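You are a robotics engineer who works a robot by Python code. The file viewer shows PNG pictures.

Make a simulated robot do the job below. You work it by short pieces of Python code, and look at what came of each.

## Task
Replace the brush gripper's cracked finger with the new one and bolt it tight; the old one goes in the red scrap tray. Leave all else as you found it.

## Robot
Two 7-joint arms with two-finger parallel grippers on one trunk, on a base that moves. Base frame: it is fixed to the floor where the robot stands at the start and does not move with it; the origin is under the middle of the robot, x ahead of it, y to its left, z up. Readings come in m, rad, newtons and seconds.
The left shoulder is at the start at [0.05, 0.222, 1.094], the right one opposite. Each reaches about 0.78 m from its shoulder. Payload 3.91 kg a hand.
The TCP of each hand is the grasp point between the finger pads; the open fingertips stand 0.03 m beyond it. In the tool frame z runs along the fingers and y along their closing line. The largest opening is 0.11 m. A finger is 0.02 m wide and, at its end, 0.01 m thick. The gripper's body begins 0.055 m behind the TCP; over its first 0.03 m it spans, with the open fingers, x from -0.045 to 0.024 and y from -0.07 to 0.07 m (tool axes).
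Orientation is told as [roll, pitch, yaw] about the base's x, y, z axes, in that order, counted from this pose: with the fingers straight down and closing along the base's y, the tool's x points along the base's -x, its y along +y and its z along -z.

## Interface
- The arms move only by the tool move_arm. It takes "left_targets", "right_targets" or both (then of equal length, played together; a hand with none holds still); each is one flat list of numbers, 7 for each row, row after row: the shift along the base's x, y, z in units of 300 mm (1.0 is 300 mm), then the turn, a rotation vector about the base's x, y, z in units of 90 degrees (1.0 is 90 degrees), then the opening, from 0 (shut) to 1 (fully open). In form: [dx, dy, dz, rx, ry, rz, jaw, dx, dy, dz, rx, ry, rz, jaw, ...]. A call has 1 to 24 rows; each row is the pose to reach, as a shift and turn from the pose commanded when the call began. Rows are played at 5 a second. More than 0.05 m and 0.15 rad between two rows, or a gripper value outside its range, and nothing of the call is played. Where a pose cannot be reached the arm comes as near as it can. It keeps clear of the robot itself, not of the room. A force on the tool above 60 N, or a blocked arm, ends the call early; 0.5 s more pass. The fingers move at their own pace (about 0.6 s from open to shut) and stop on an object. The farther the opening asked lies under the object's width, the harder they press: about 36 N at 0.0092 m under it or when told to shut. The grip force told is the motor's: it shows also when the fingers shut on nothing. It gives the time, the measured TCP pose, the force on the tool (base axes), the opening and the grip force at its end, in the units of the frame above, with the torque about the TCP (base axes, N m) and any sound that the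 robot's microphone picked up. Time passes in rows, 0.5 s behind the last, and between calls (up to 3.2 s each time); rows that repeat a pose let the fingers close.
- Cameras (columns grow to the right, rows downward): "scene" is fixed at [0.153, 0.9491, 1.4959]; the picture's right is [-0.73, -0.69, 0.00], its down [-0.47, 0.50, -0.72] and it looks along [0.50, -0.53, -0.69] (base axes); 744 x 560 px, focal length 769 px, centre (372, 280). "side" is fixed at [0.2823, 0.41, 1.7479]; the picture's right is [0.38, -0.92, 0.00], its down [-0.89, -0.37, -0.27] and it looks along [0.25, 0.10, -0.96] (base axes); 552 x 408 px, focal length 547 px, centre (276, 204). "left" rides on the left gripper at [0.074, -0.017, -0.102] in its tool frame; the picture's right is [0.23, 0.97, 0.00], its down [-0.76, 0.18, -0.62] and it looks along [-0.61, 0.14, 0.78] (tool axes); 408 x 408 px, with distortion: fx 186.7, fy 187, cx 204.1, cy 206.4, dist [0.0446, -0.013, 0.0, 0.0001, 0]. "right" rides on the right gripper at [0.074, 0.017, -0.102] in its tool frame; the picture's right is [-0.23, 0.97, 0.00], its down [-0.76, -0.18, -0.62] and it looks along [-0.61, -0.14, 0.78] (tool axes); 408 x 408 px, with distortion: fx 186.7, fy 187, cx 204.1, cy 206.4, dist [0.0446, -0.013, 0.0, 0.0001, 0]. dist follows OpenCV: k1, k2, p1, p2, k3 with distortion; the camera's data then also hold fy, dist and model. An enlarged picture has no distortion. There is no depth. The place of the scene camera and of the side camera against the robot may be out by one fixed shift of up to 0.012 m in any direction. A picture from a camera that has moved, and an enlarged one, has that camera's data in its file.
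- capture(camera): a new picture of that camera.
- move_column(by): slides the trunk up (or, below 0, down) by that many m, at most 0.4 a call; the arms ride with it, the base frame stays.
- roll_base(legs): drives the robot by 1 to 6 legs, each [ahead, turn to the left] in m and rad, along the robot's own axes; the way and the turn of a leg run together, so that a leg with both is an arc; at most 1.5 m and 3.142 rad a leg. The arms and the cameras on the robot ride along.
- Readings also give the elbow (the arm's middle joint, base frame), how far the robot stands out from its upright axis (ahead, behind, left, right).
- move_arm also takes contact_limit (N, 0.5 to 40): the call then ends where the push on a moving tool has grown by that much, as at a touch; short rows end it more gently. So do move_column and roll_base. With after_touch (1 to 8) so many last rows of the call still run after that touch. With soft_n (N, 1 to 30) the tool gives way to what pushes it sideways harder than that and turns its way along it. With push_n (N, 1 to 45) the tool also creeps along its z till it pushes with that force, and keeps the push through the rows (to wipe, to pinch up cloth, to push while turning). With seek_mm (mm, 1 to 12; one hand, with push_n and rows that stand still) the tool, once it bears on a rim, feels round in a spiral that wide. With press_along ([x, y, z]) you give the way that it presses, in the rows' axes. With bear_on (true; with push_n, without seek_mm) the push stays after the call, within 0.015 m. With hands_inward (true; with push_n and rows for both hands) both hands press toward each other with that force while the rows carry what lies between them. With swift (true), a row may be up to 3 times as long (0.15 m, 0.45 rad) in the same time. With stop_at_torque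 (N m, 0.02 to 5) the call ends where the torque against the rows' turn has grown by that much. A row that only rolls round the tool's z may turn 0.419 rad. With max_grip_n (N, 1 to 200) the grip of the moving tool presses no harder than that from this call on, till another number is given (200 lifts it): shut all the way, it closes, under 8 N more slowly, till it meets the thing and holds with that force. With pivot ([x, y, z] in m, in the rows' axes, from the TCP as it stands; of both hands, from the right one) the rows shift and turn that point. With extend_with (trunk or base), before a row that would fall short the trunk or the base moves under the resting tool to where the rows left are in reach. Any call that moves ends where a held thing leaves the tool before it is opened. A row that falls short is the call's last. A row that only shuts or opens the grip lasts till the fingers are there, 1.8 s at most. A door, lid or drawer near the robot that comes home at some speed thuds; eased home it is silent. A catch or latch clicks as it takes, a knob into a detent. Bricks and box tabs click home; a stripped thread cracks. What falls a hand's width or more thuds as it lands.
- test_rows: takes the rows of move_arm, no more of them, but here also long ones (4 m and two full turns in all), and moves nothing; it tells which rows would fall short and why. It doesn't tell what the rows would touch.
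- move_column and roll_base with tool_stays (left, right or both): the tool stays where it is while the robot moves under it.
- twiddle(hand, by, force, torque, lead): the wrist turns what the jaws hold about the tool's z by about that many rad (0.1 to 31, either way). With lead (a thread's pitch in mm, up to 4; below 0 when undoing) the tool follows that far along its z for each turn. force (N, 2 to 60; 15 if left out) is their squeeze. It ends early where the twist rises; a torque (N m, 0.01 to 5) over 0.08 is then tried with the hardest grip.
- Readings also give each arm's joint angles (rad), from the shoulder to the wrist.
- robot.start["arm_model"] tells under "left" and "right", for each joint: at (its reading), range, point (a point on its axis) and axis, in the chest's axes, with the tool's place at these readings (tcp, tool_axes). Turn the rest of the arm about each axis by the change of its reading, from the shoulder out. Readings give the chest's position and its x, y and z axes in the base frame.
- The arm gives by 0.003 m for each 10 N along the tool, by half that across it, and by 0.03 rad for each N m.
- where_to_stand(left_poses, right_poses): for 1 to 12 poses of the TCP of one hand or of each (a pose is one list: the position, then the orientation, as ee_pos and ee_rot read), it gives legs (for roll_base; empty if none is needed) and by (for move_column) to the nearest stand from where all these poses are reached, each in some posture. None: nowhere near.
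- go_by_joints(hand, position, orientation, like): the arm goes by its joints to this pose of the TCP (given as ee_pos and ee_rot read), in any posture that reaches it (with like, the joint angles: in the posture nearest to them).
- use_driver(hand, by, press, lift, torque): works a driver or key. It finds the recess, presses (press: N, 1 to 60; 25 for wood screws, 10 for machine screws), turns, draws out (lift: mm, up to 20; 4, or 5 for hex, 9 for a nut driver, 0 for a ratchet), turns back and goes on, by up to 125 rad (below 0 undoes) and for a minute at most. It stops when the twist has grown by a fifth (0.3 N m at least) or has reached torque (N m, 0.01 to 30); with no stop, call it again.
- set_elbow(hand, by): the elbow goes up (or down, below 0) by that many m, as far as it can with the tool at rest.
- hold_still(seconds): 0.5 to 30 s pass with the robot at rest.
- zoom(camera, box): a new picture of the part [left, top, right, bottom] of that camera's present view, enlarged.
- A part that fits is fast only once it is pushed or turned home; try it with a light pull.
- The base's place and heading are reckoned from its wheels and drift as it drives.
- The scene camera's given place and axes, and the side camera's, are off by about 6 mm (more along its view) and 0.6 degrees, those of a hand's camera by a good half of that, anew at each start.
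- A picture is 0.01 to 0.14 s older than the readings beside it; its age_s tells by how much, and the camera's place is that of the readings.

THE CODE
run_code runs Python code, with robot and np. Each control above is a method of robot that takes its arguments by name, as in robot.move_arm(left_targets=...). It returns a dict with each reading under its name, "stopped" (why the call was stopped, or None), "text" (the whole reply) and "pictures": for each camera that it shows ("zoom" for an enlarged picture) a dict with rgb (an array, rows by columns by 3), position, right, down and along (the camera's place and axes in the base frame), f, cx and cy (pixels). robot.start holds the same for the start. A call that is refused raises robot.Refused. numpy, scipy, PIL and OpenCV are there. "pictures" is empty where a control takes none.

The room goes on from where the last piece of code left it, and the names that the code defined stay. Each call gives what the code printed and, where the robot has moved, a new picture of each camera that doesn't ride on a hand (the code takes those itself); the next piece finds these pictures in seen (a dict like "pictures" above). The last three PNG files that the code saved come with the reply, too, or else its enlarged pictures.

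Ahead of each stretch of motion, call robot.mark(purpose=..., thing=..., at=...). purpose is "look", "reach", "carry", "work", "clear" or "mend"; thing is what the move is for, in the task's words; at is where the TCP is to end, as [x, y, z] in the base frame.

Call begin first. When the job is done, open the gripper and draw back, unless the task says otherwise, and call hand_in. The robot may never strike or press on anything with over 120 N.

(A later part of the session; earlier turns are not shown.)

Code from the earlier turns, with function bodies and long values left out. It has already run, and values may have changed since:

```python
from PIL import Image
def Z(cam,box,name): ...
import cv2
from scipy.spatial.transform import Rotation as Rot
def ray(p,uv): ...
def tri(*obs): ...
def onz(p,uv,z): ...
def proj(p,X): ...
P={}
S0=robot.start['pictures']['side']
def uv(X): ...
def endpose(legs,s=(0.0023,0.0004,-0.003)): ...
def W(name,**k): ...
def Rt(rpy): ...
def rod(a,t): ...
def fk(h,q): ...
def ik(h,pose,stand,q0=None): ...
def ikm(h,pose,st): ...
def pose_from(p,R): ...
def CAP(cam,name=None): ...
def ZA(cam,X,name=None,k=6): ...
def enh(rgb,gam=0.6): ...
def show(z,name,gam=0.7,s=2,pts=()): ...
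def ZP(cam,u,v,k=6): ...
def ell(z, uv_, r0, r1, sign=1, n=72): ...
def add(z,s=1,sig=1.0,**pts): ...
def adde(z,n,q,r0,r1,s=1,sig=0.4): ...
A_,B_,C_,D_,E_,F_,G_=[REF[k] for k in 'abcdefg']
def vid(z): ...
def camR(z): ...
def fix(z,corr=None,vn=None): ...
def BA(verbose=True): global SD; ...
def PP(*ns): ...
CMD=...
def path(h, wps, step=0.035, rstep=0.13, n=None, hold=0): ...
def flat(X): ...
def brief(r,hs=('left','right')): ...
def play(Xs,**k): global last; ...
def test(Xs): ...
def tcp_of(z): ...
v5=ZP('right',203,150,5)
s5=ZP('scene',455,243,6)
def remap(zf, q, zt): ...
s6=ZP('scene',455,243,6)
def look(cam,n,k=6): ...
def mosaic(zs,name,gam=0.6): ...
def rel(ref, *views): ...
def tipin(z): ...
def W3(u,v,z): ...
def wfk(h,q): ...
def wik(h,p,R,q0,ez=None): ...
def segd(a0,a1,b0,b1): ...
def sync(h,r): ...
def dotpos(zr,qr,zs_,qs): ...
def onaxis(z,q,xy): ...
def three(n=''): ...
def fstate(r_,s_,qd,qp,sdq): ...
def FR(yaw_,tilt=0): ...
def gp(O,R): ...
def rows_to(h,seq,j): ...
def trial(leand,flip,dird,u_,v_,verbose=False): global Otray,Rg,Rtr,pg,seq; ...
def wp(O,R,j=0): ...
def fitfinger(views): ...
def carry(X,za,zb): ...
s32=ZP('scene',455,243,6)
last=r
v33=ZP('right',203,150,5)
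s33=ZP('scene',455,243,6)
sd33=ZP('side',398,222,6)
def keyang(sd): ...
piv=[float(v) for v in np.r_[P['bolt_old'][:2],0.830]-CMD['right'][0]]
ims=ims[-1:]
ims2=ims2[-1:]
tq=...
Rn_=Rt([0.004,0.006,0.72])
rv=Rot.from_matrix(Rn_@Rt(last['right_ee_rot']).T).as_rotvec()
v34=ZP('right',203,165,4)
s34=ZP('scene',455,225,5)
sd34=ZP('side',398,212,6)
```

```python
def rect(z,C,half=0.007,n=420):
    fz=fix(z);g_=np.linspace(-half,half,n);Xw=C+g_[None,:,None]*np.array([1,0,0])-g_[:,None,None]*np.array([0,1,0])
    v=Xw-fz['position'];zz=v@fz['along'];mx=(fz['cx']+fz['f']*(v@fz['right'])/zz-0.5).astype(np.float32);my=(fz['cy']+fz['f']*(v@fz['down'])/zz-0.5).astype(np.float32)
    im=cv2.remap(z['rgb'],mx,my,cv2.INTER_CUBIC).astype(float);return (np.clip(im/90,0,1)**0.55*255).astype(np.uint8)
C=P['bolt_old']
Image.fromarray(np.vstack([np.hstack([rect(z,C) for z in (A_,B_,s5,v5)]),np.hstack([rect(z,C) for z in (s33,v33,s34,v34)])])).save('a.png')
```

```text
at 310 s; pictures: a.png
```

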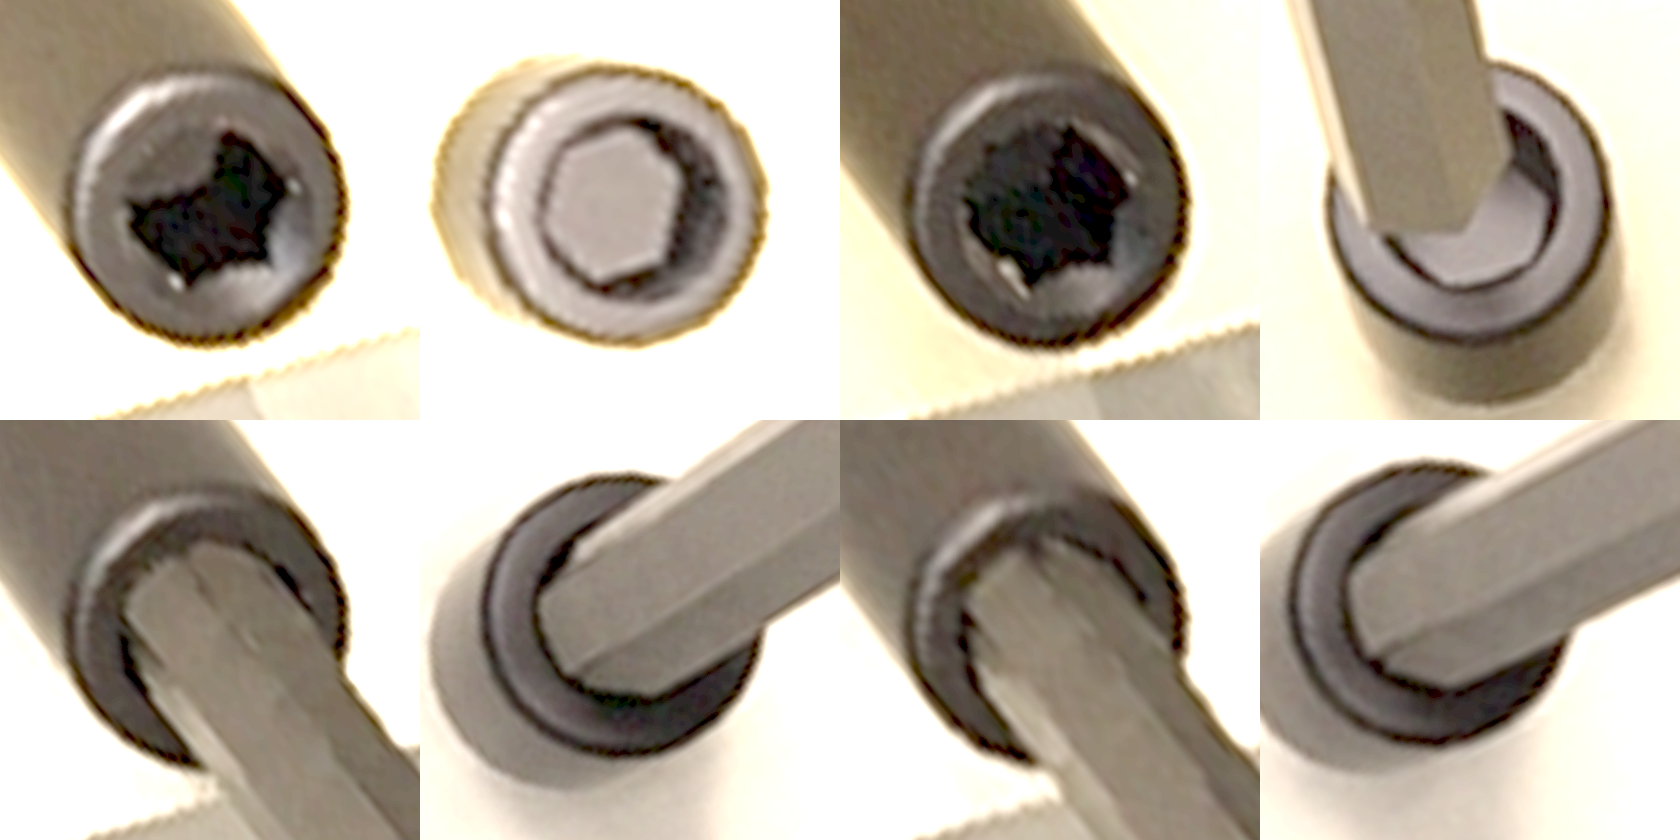

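```python
s35=ZP('scene',455,243,6)
def crop(z,x,y,h=32): return cv2.resize(enh(z['rgb'],0.6)[y-h:y+h,x-h:x+h],None,fx=6,fy=6,interpolation=cv2.INTER_NEAREST)
Image.fromarray(np.hstack([crop(z,313,326) for z in (s5,s32,s33,s35)])).save('a.png')
def edgey(z,xs,y0,y1,up):
    G=z['rgb'].astype(float)[...,0];out=[]
    for x in xs:
        col=G[y0:y1,x];gr=np.diff(col)*(-1 if up else 1);i=np.argmax(gr);w=np.clip(gr[max(i-2,0):i+3],0,None);out.append(y0+(w*np.arange(max(i-2,0),max(i-2,0)+len(w))).sum()/w.sum())
    return np.array(out)
for nm,xs,y0,y1,up in [('top-left',range(295,301),300,320,1),('top-right',range(330,334),300,320,1),('bottom',range(300,326),338,356,0),('good top',range(402,412),140,160,1),('good bottom',range(406,432),182,198,0)]:
    e0=edgey(s5,xs,y0,y1,up);print(nm,[(round(float((edgey(z,xs,y0,y1,up)-e0).mean()),2),round(float((edgey(z,xs,y0,y1,up)-e0).std()),2)) for z in (s6,s32,s33,s35)])
```

```text
top-left [(0.0, 0.01), (-2.04, 0.15), (0.05, 0.14), (0.05, 0.04)]
top-right [(-0.01, 0.06), (-2.28, 0.16), (0.14, 0.11), (0.12, 0.04)]
bottom [(-0.0, 0.03), (-1.8, 0.18), (0.07, 0.13), (0.09, 0.13)]
good top [(0.0, 0.02), (0.0, 0.02), (0.0, 0.02), (0.0, 0.02)]
good bottom [(-0.0, 0.03), (-0.02, 0.06), (-0.03, 0.05), (-0.03, 0.05)]
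at 310 s; pictures: a.png
```

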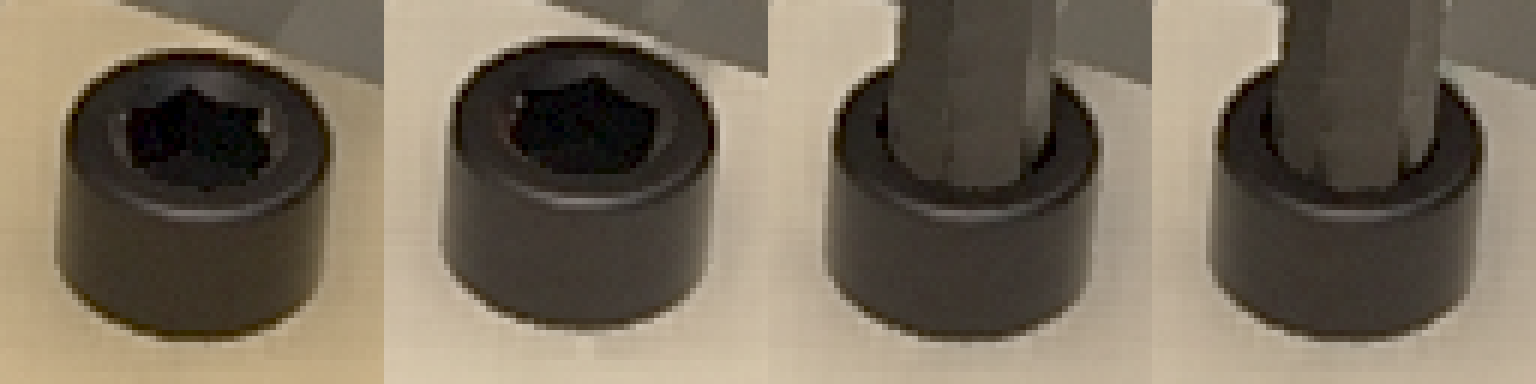

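```python
Rr=Rt(last['right_ee_rot']);xa=Rr[:,0].copy();xa[2]=0
robot.mark(purpose="work",thing="hex key (hold it farther out for the last pull)",at=[float(v) for v in np.array(last['right_ee_pos'])+0.006*xa])
r=play({'right':np.array([[0,0,0,0,0,0,0.0125],[*(0.006*xa),0,0,0,0.0125]])})
v36=ZP('right',203,175,4);s36=ZP('scene',455,225,5);sd36=ZP('side',398,212,6)
show(v36,'a.png',gam=0.45);show(s36,'b.png',gam=0.5,s=1.5);show(sd36,'c.png',s=1.5)
```

```text
t 310.4 stopped None
right [0.6061, 0.3343, 0.9132] [-0.003, 0.008, 0.713] F [0.0, -0.7, -1.3] T [0.04, 0.0, 0.01] w 0.0126 0.0 q [1.447, 0.707, -1.391, 2.028, 1.536, -1.705, 1.025] err [ 1.  -0.4 -0.4]
  > right joints allow a turn about the tool's z of: [1.92, -4.014]
at 310 s; pictures: scene, side, a.png, b.png, c.png
```

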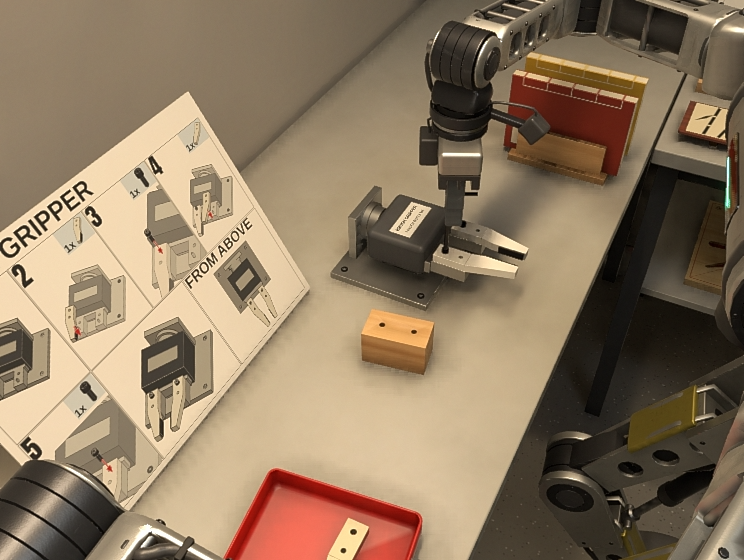

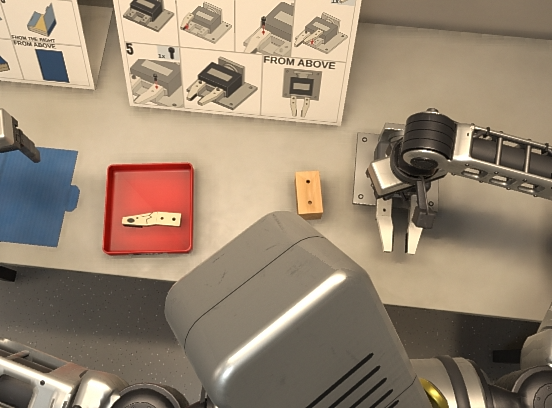

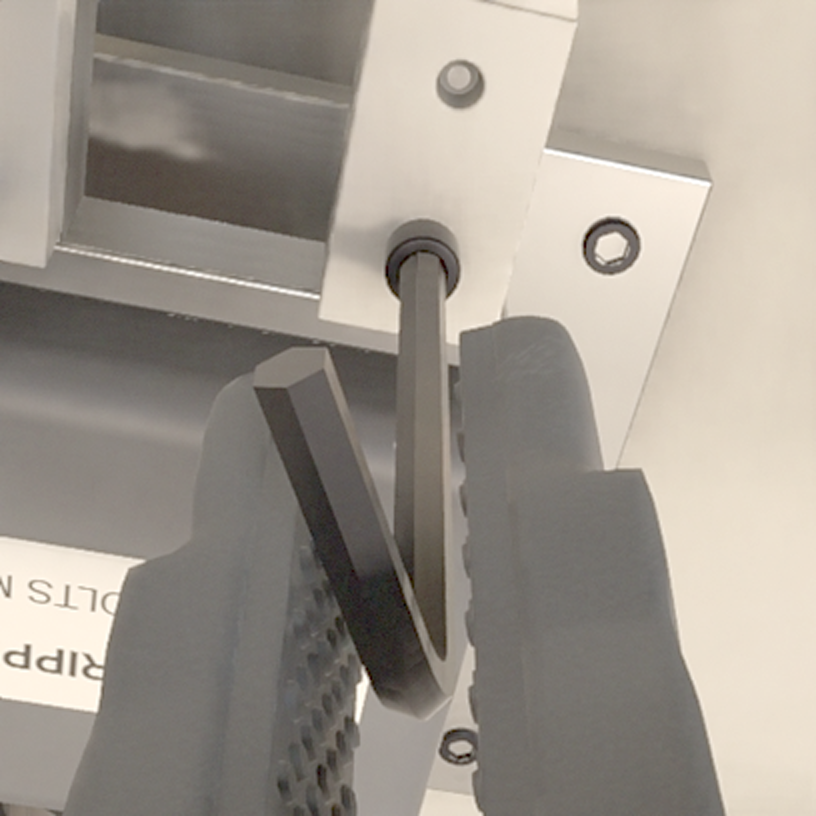

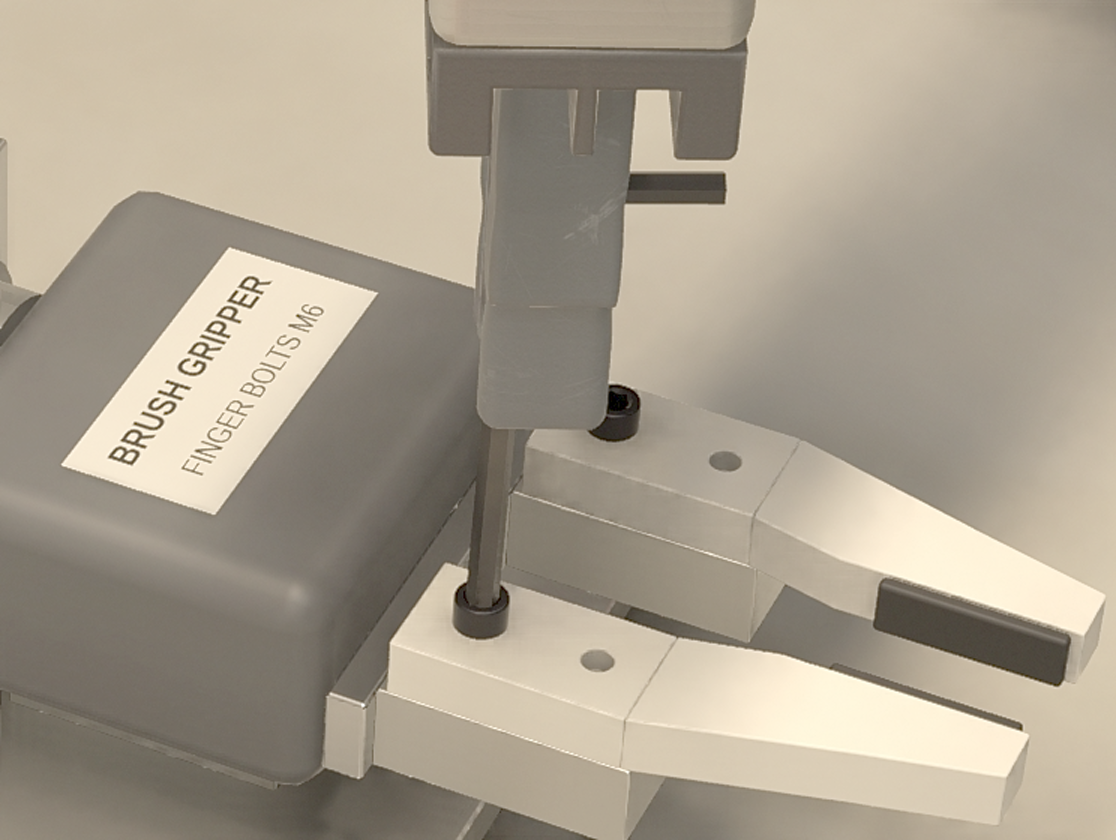

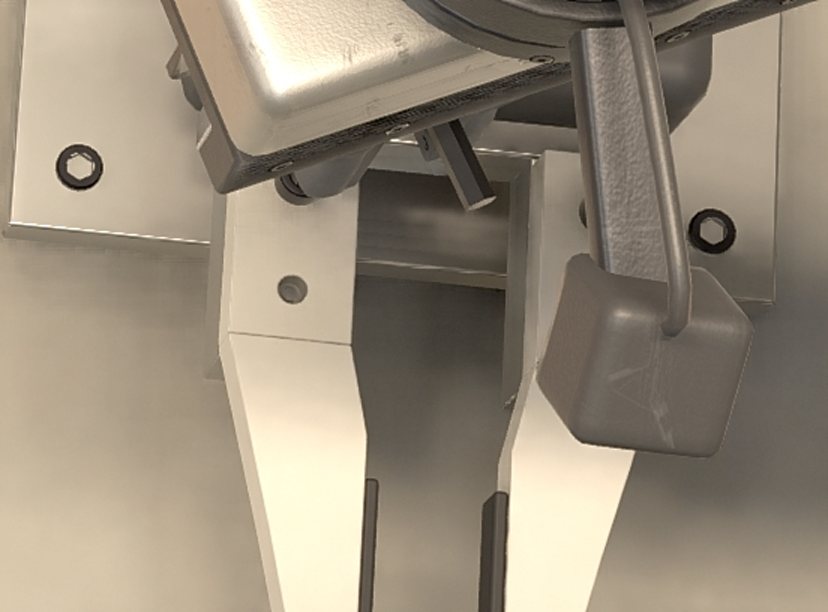

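```python
piv=[float(v) for v in 0.0072*-xa+[0,0,-0.084]]
robot.mark(purpose="work",thing="new finger's bolt (last pull with hex key)",at=[float(v) for v in last['right_ee_pos']])
X=np.array([[0,0,0,0,0,0,0]]+[[0,0,-0.0006,0,0,-0.035*k,0] for k in range(1,10)])
r=play({'right':X},pivot=piv,stop_at_torque=0.55)
v37=ZP('right',203,175,4);s37=ZP('scene',455,243,6);sd37=ZP('side',398,222,6)
show(v37,'a.png',gam=0.45);show(s37,'b.png',gam=0.5,s=1.5);show(sd37,'c.png',s=1.5)
```

```text
t 314.3 stopped None
right [0.605, 0.3367, 0.9134] [0.002, 0.007, 0.416] F [3.5, -1.7, 2.0] T [0.09, 0.12, 0.52] w 0.0049 36.2 q [1.445, 0.702, -1.396, 2.026, 1.532, -1.696, 1.326] err [-0.1  2.   0.4]
  > right joints allow a turn about the tool's z of: [1.571, -4.189]
at 314 s; pictures: scene, side, a.png, b.png, c.png
```

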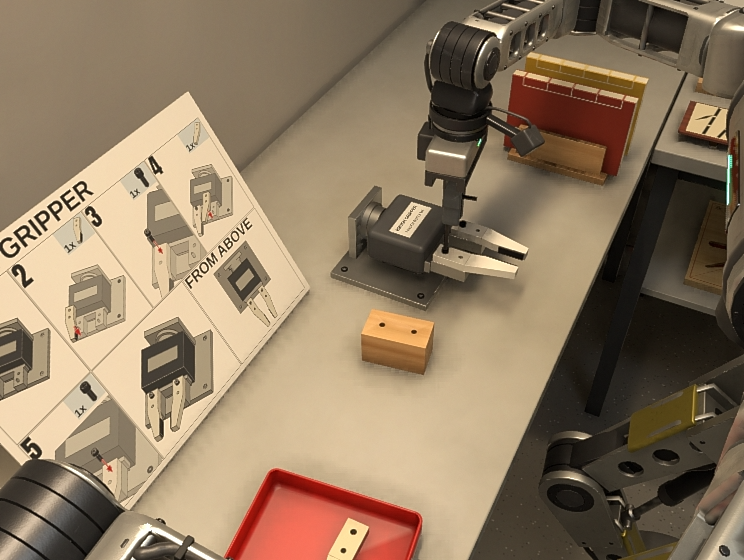

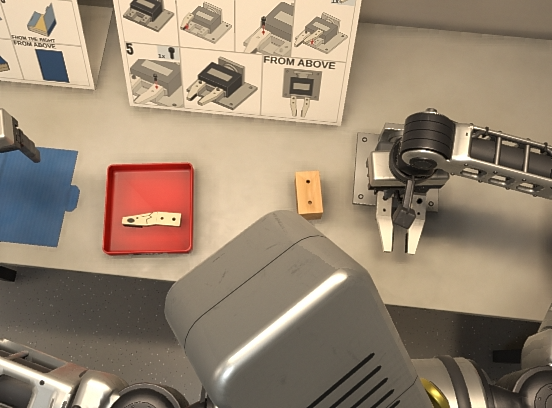

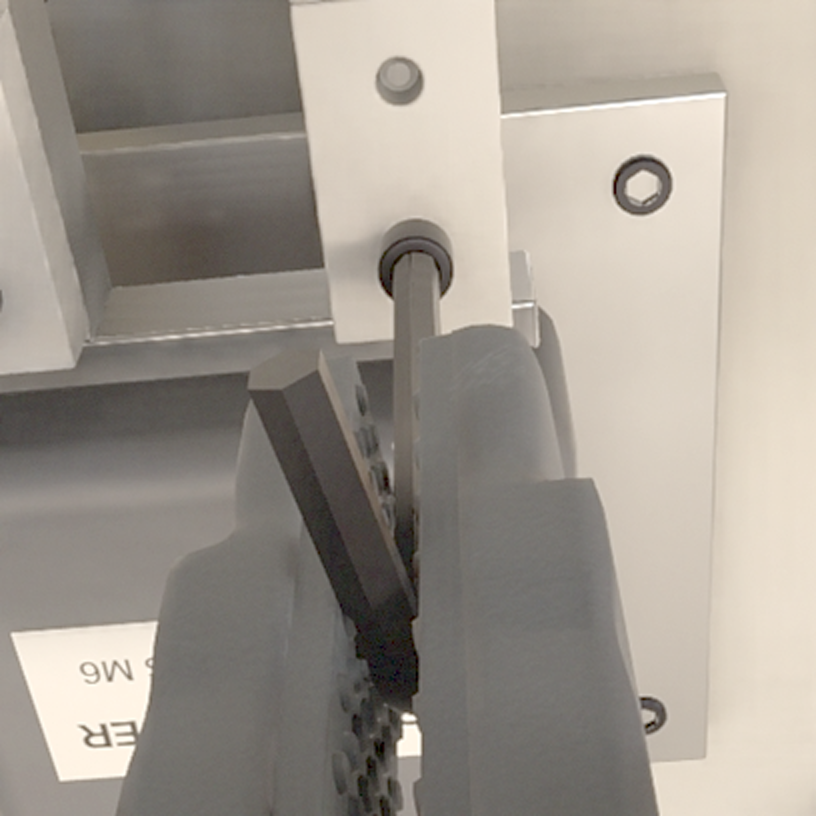

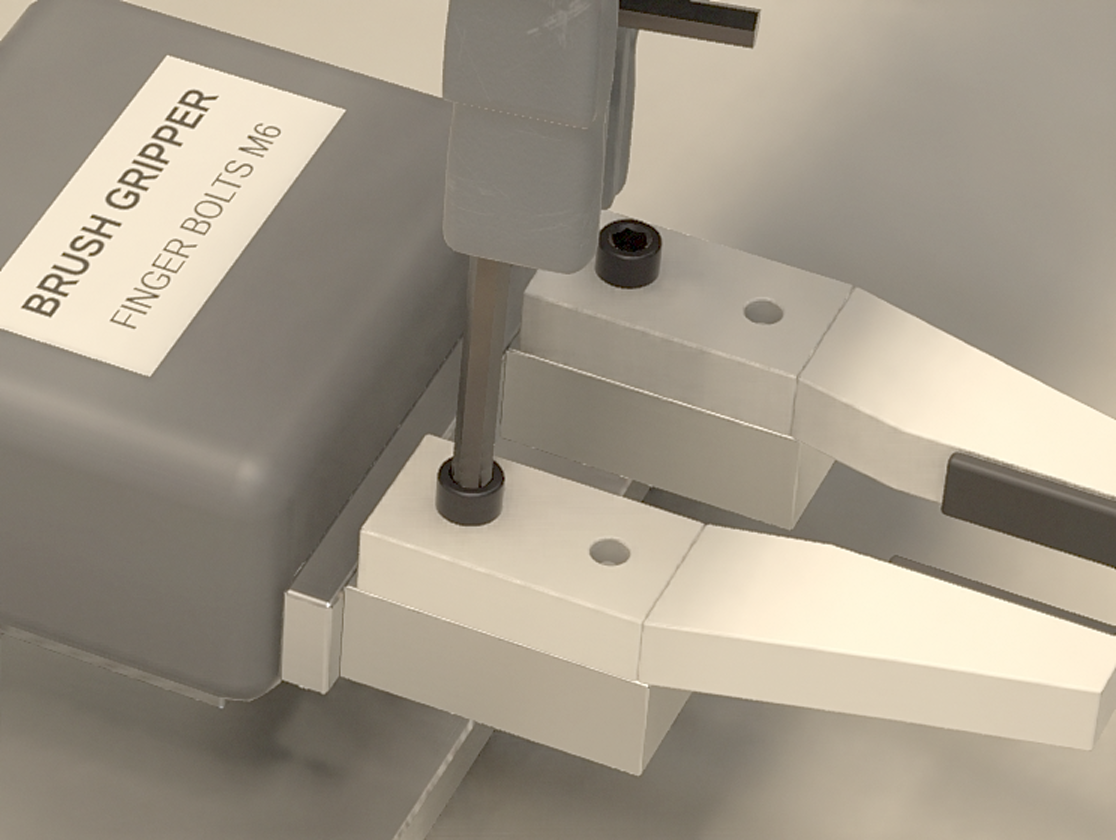

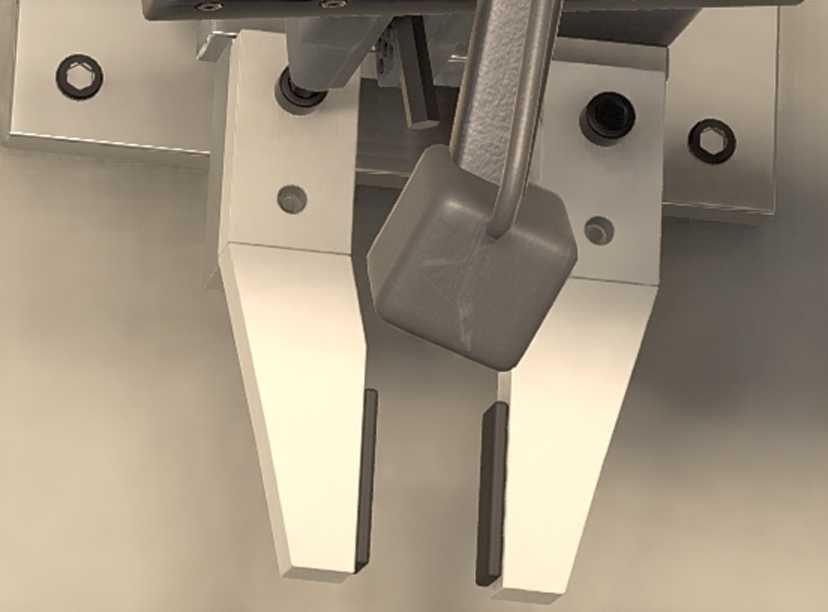

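```python
sb=ZP('scene',388,312,6);sdb=ZP('side',310,192,6)
q1=proj(fix(sb),P['hole_key3']);q2=proj(fix(sdb),P['hole_key3'])
c1,i1=ell(sb,q1,7,25);c2,i2=ell(sdb,q2,6,17);print(q1,c1,i1,q2,c2,i2)
H4=onz(fix(sb),c1,P['hole_key3'][2]);print(H4,onz(fix(sdb),c2,P['hole_key3'][2]));P['H4']=H4;CH4=c1
robot.mark(purpose="carry",thing="hex key back to its block",at=[float(H4[0]+0.0033),float(H4[1]-0.0064),0.851])
X=np.array([[0,0,0.0004,0,0,0.05,0],[0,0,0.001,0,0,0.09,0],[0,0,0.004,0,0,0.095,0],[0,0,0.009,0,0,0.095,0]])
r=play({'right':X},pivot=piv,contact_limit=20);print(r['right_ee_pos'])
assert r['stopped'] is None and r['right_ee_pos'][2]>0.9195
sync('right',r);CMD['right'][2]=0;c0=CMD['right'][0];Rc=CMD['right'][1]
Rk=rod([0,0,1],2.05-r['right_ee_rot'][2])@Rc
tg=H4+[0,0,0.006]-Rk@[-0.0066,0,0.0838];print(tg)
X=path('right',[(c0+[0,0.005,0.016],rod([0,0,1],0.1)@Rc,0),(tg+[0,-0.012,0.022],rod([0,0,1],-0.1)@Rk,0),(tg,Rk,0)],step=0.02,rstep=0.115)
r=play({'right':X})
v38=ZP('right',215,160,4.5);s38=ZP('scene',388,312,6)
show(v38,'a.png',gam=0.55);show(s38,'b.png',gam=0.55,s=1.5)
sd38=ZP('side',398,222,6);s38b=ZP('scene',472,248,6);Image.fromarray(np.hstack([enh(s38b['rgb'],0.6),cv2.resize(enh(sd38['rgb'],0.6),(758,560))])).save('c.png')
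```

```text
[336.9825 360.2827] [337.1175 359.818 ] (26.7, 36.6, 90, 0.06) [264.0629 141.7878] [264.8306 141.5224] (23.0, 24.3, 99, 0.05)
[0.5937 0.477  0.8096] [0.5938 0.4769 0.8096]
t 315.7 stopped None
right [0.6028, 0.3357, 0.9222] [-0.002, 0.009, 0.492] F [-0.7, -0.1, -0.4] T [0.01, 0.02, -0.01] w 0.0042 35.7 q [1.459, 0.7, -1.382, 2.03, 1.553, -1.714, 1.257] err [-2.3  1.   0.2]
  > right joints allow a turn about the tool's z of: [1.745, -4.189]
[0.6028, 0.3357, 0.9222]
[0.5962 0.4717 0.8995]
t 319.3 stopped None
right [0.598, 0.4732, 0.8982] [-0.001, 0.01, 2.052] F [0.3, -0.4, -1.1] T [0.02, -0.01, 0.01] w 0.0042 35.3 q [1.464, 0.241, -1.461, 1.588, 1.463, -1.667, -0.29] err [ 1.8  1.5 -1.3]
  > right joints allow a turn about the tool's z of: [3.316, -2.618]
at 319 s; pictures: scene, side, a.png, b.png, c.png
```

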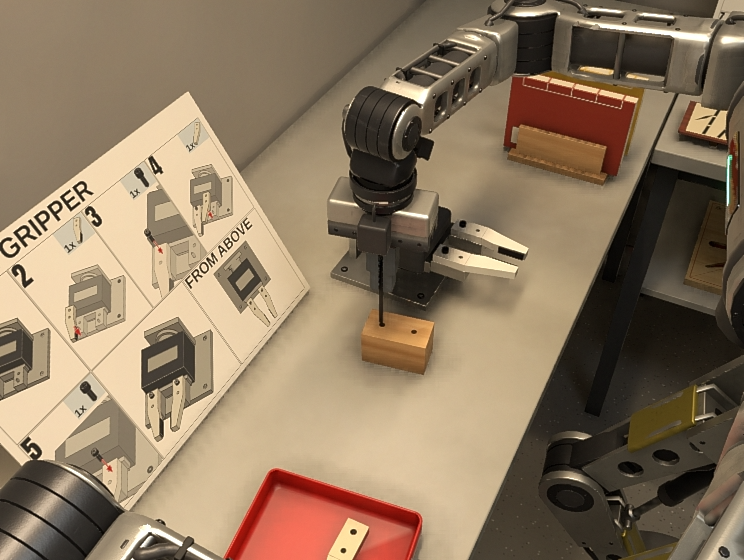

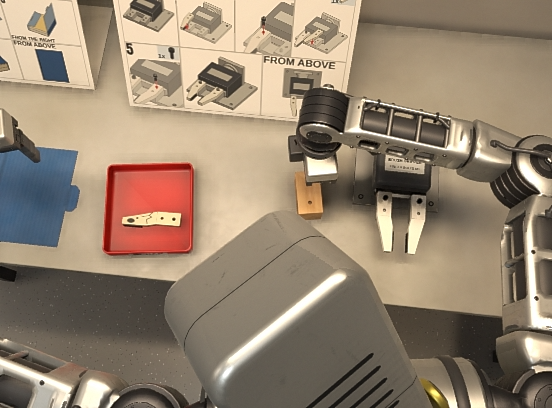

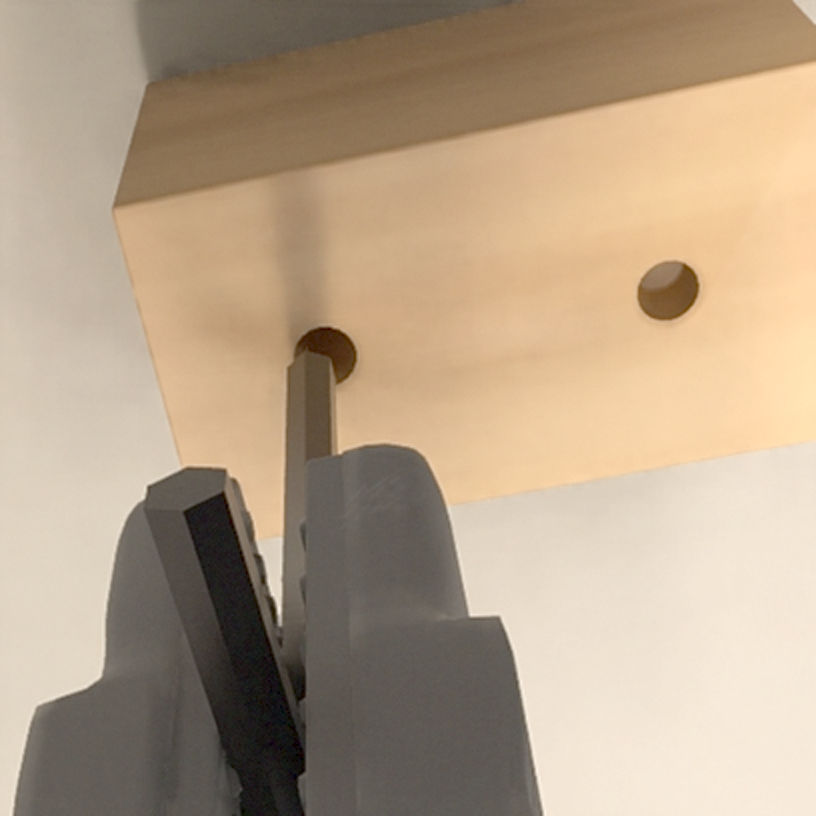

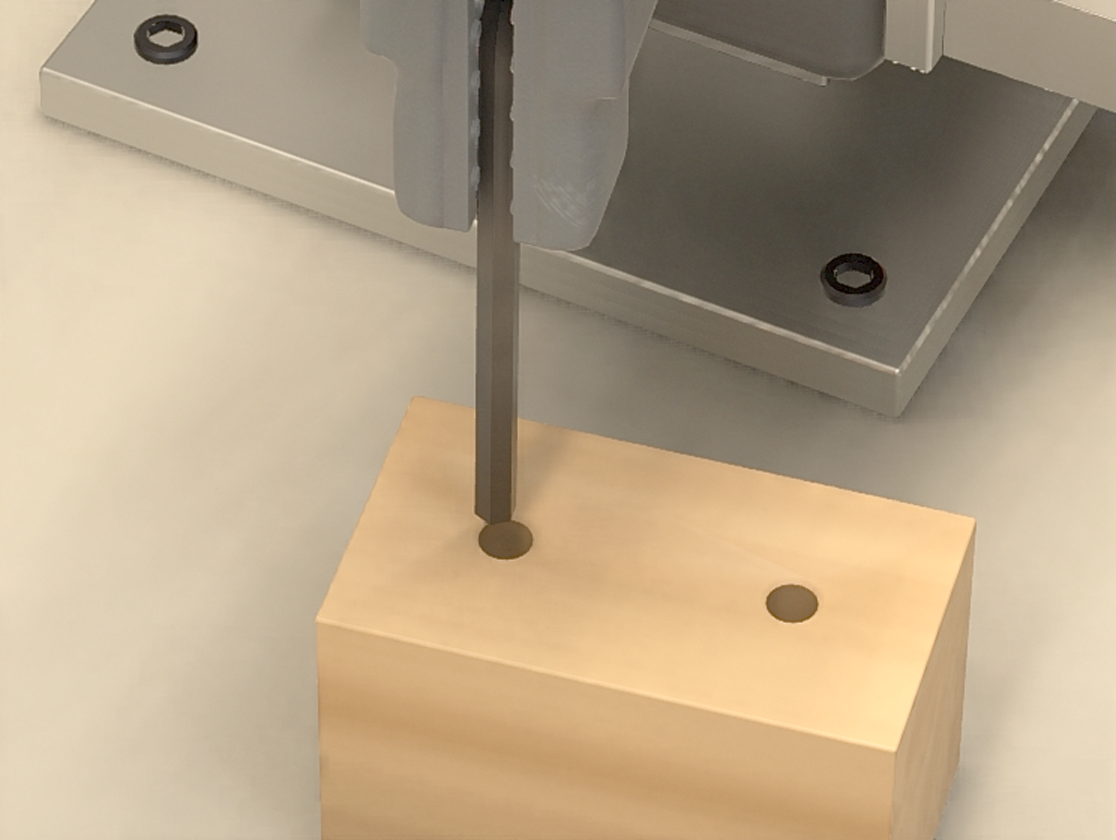

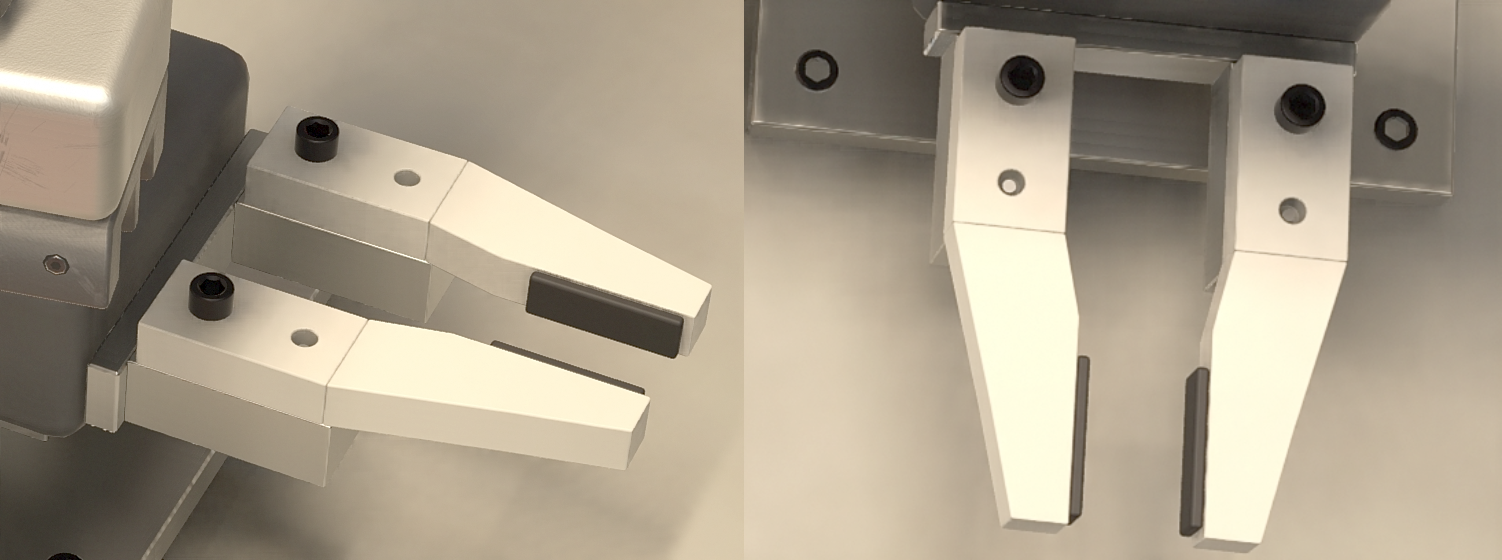

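```python
d_,res=rel('H4',(v38,np.array((325.5,356))/2,np.array((311,372))/2),(s38,CH4,np.array((496,509.5))/1.5));print(d_*1000,res)
assert np.linalg.norm(d_[:2])<0.003 and 0.003<d_[2]<0.009
X=np.array([[*(-d_[:2]),dz,0,0,0,0] for dz in [-0.001,-0.003,-0.007,-0.015,-0.025,-0.035,-0.043,-d_[2]-0.0428]])
r=play({'right':X},contact_limit=6)
s39=ZP('scene',388,312,6);show(s39,'b.png',gam=0.55,s=1.5)
```

```text
[1.6442 0.2204 4.9158] [0.04, 0.04]
t 322.0 stopped None
right [0.5959, 0.4711, 0.8532] [-0.001, 0.01, 2.05] F [0.1, -0.4, -0.1] T [0.02, 0.03, 0.01] w 0.0042 35.8 q [1.405, 0.244, -1.531, 1.581, 1.405, -1.583, -0.29] err [ 1.3 -0.4  1.4]
  > right joints allow a turn about the tool's z of: [3.491, -2.618]
at 322 s; pictures: scene, side, b.png
```

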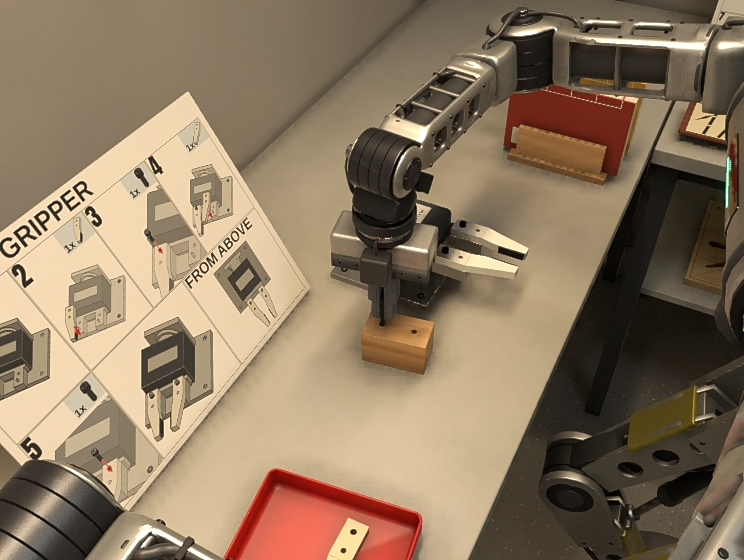

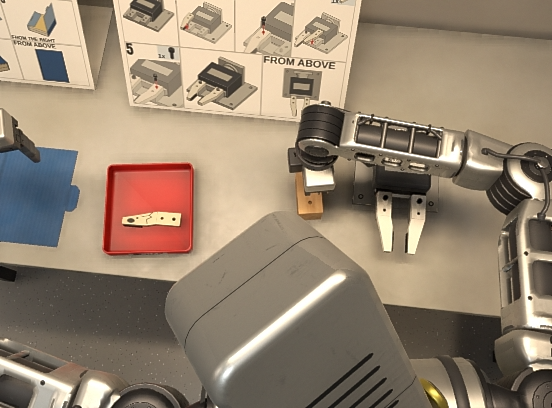

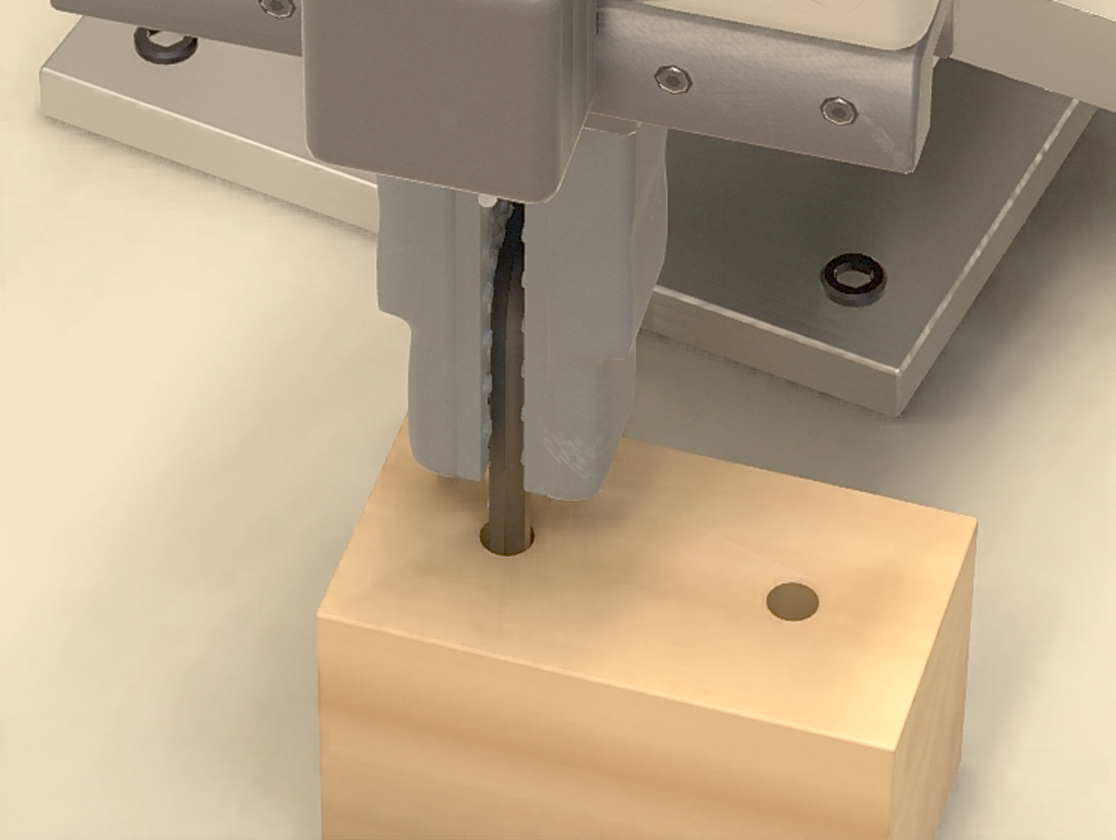

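```python
c0=CMD['right'][0].copy();CMD['right'][2]=0.022;RE=W3(0.63,-0.02,1.0)
Xb=path('right',[(c0+[0,0,0.05],None,0.024),(c0+[0.004,-0.04,0.10],rod([0,0,1],-0.15)@CMD['right'][1],0.04),(RE,Rt([0,0,np.radians(70)]),0.08)],n=14)
X=np.vstack([[0,0,-0.0025,0,0,0,0],[0,0,-0.0025,0,0,0,0.022],Xb]);test({'right':X})
robot.mark(purpose="clear",thing="hex key (left in its block)",at=[float(v) for v in RE])
r=play({'right':X})
sf=ZP('scene',425,290,2.8);show(sf,'a.png',gam=0.8,s=1.5)
pS,_=CAP('side');pC,_=CAP('scene')
Image.fromarray(cv2.resize(((pS['rgb'].astype(int)+S0['rgb'])//2).astype(np.uint8),None,fx=2,fy=2,interpolation=cv2.INTER_CUBIC)).save('b.png')
s40=ZP('scene',455,243,6)
for nm,xs,y0,y1,up in [('top',range(300,326),296,312,1),('good top',range(402,412),140,160,1)]:
    print(nm,(edgey(s40,xs,y0,y1,up)-edgey(s5,xs,y0,y1,up)).mean()/3.5,'mm lower than found')
sd40=ZP('side',270,200,1.5);show(sd40,'c.png',gam=0.9,s=2)
```

```text
every row is in reach
t 326.0 stopped None
right [0.6123, 0.1553, 0.9975] [0.004, -0.005, 1.228] F [-0.4, 0.1, -0.3] T [-0.01, -0.03, -0.01] w 0.0804 0.1 q [1.583, 1.349, -1.208, 2.255, 1.819, -1.852, 0.143] err [ 1.2  0.9 -2.5]
  > right joints allow a turn about the tool's z of: [2.793, -3.142]
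top 0.04169081847052062 mm lower than found
good top 0.24303260199410812 mm lower than found
at 326 s; pictures: scene, side, a.png, b.png, c.png
```

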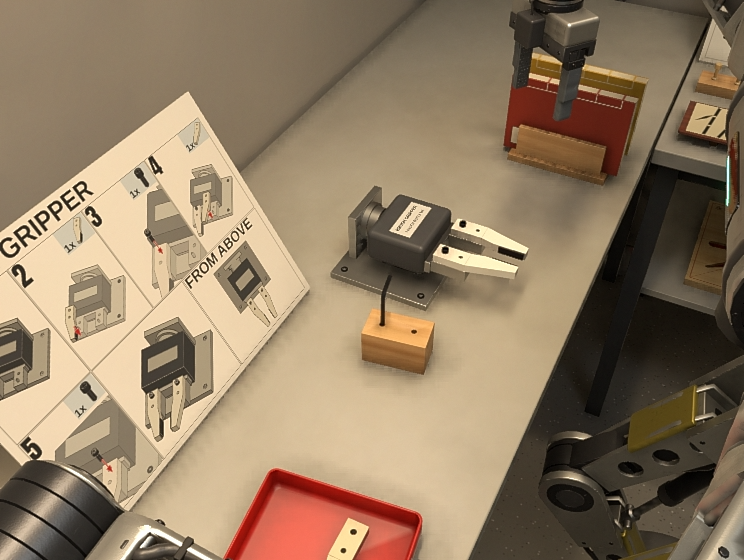

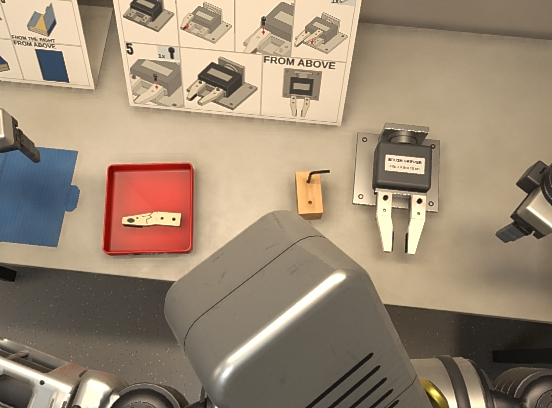

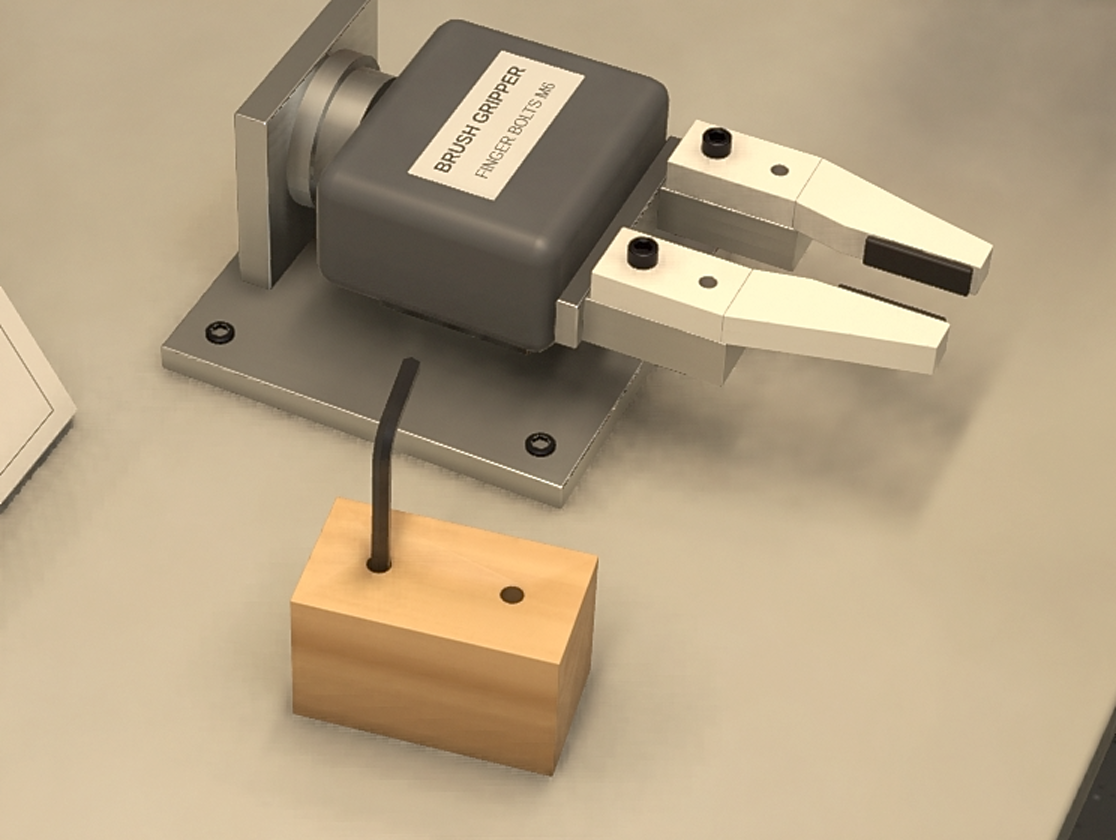

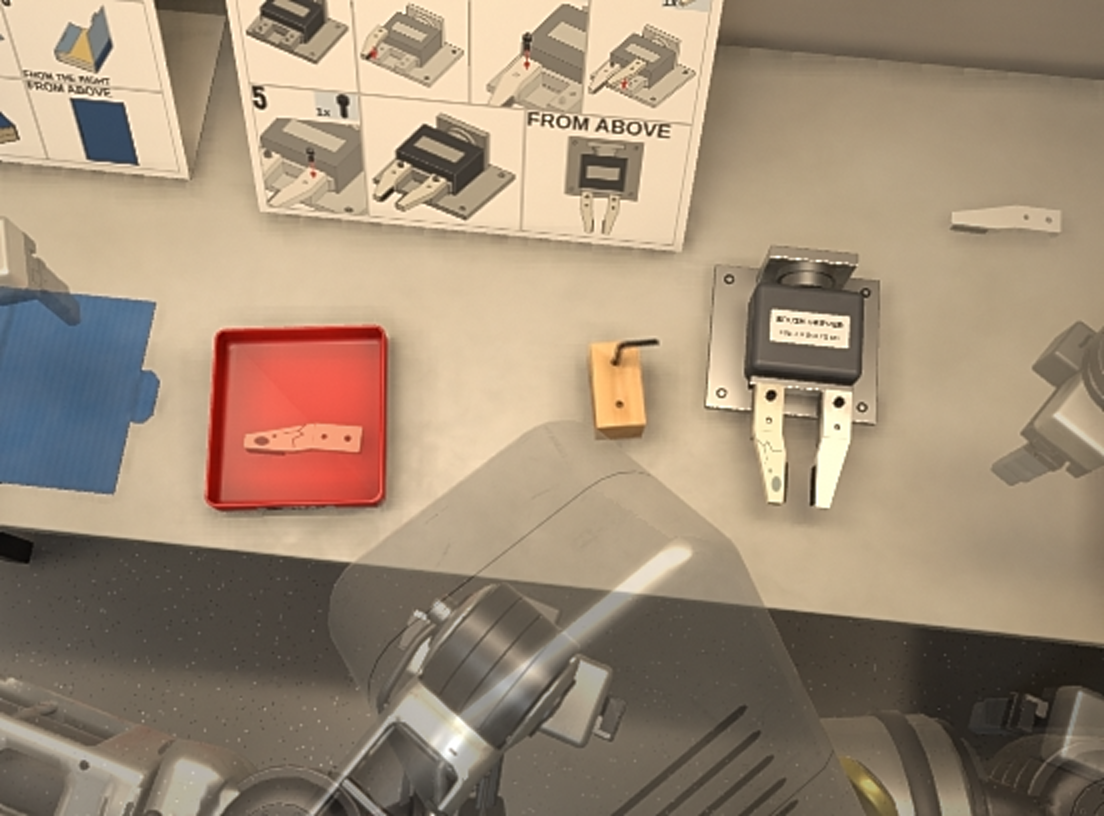

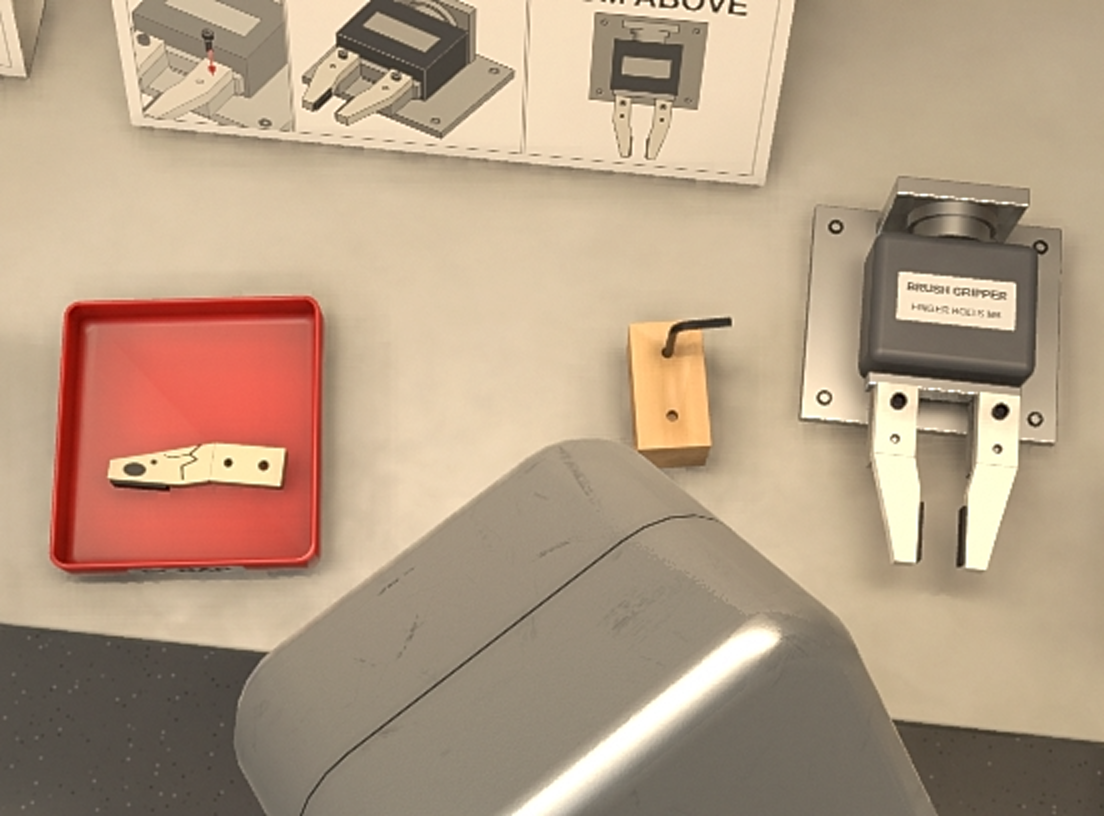

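```python
print((edgey(s40,range(402,412),140,160,1)-edgey(s5,range(402,412),140,160,1)).round(2))
print(np.median(edgey(s40,range(406,432),182,198,0)-edgey(s5,range(406,432),182,198,0)))
```

```text
[0.14 0.07 0.19 0.06 7.59 0.08 0.17 0.06 0.07 0.07]
-0.08670632817469937
at 326 s; pictures: none, as the robot has not moved
```

Request:
hand_in()

```text
Handed in.
```

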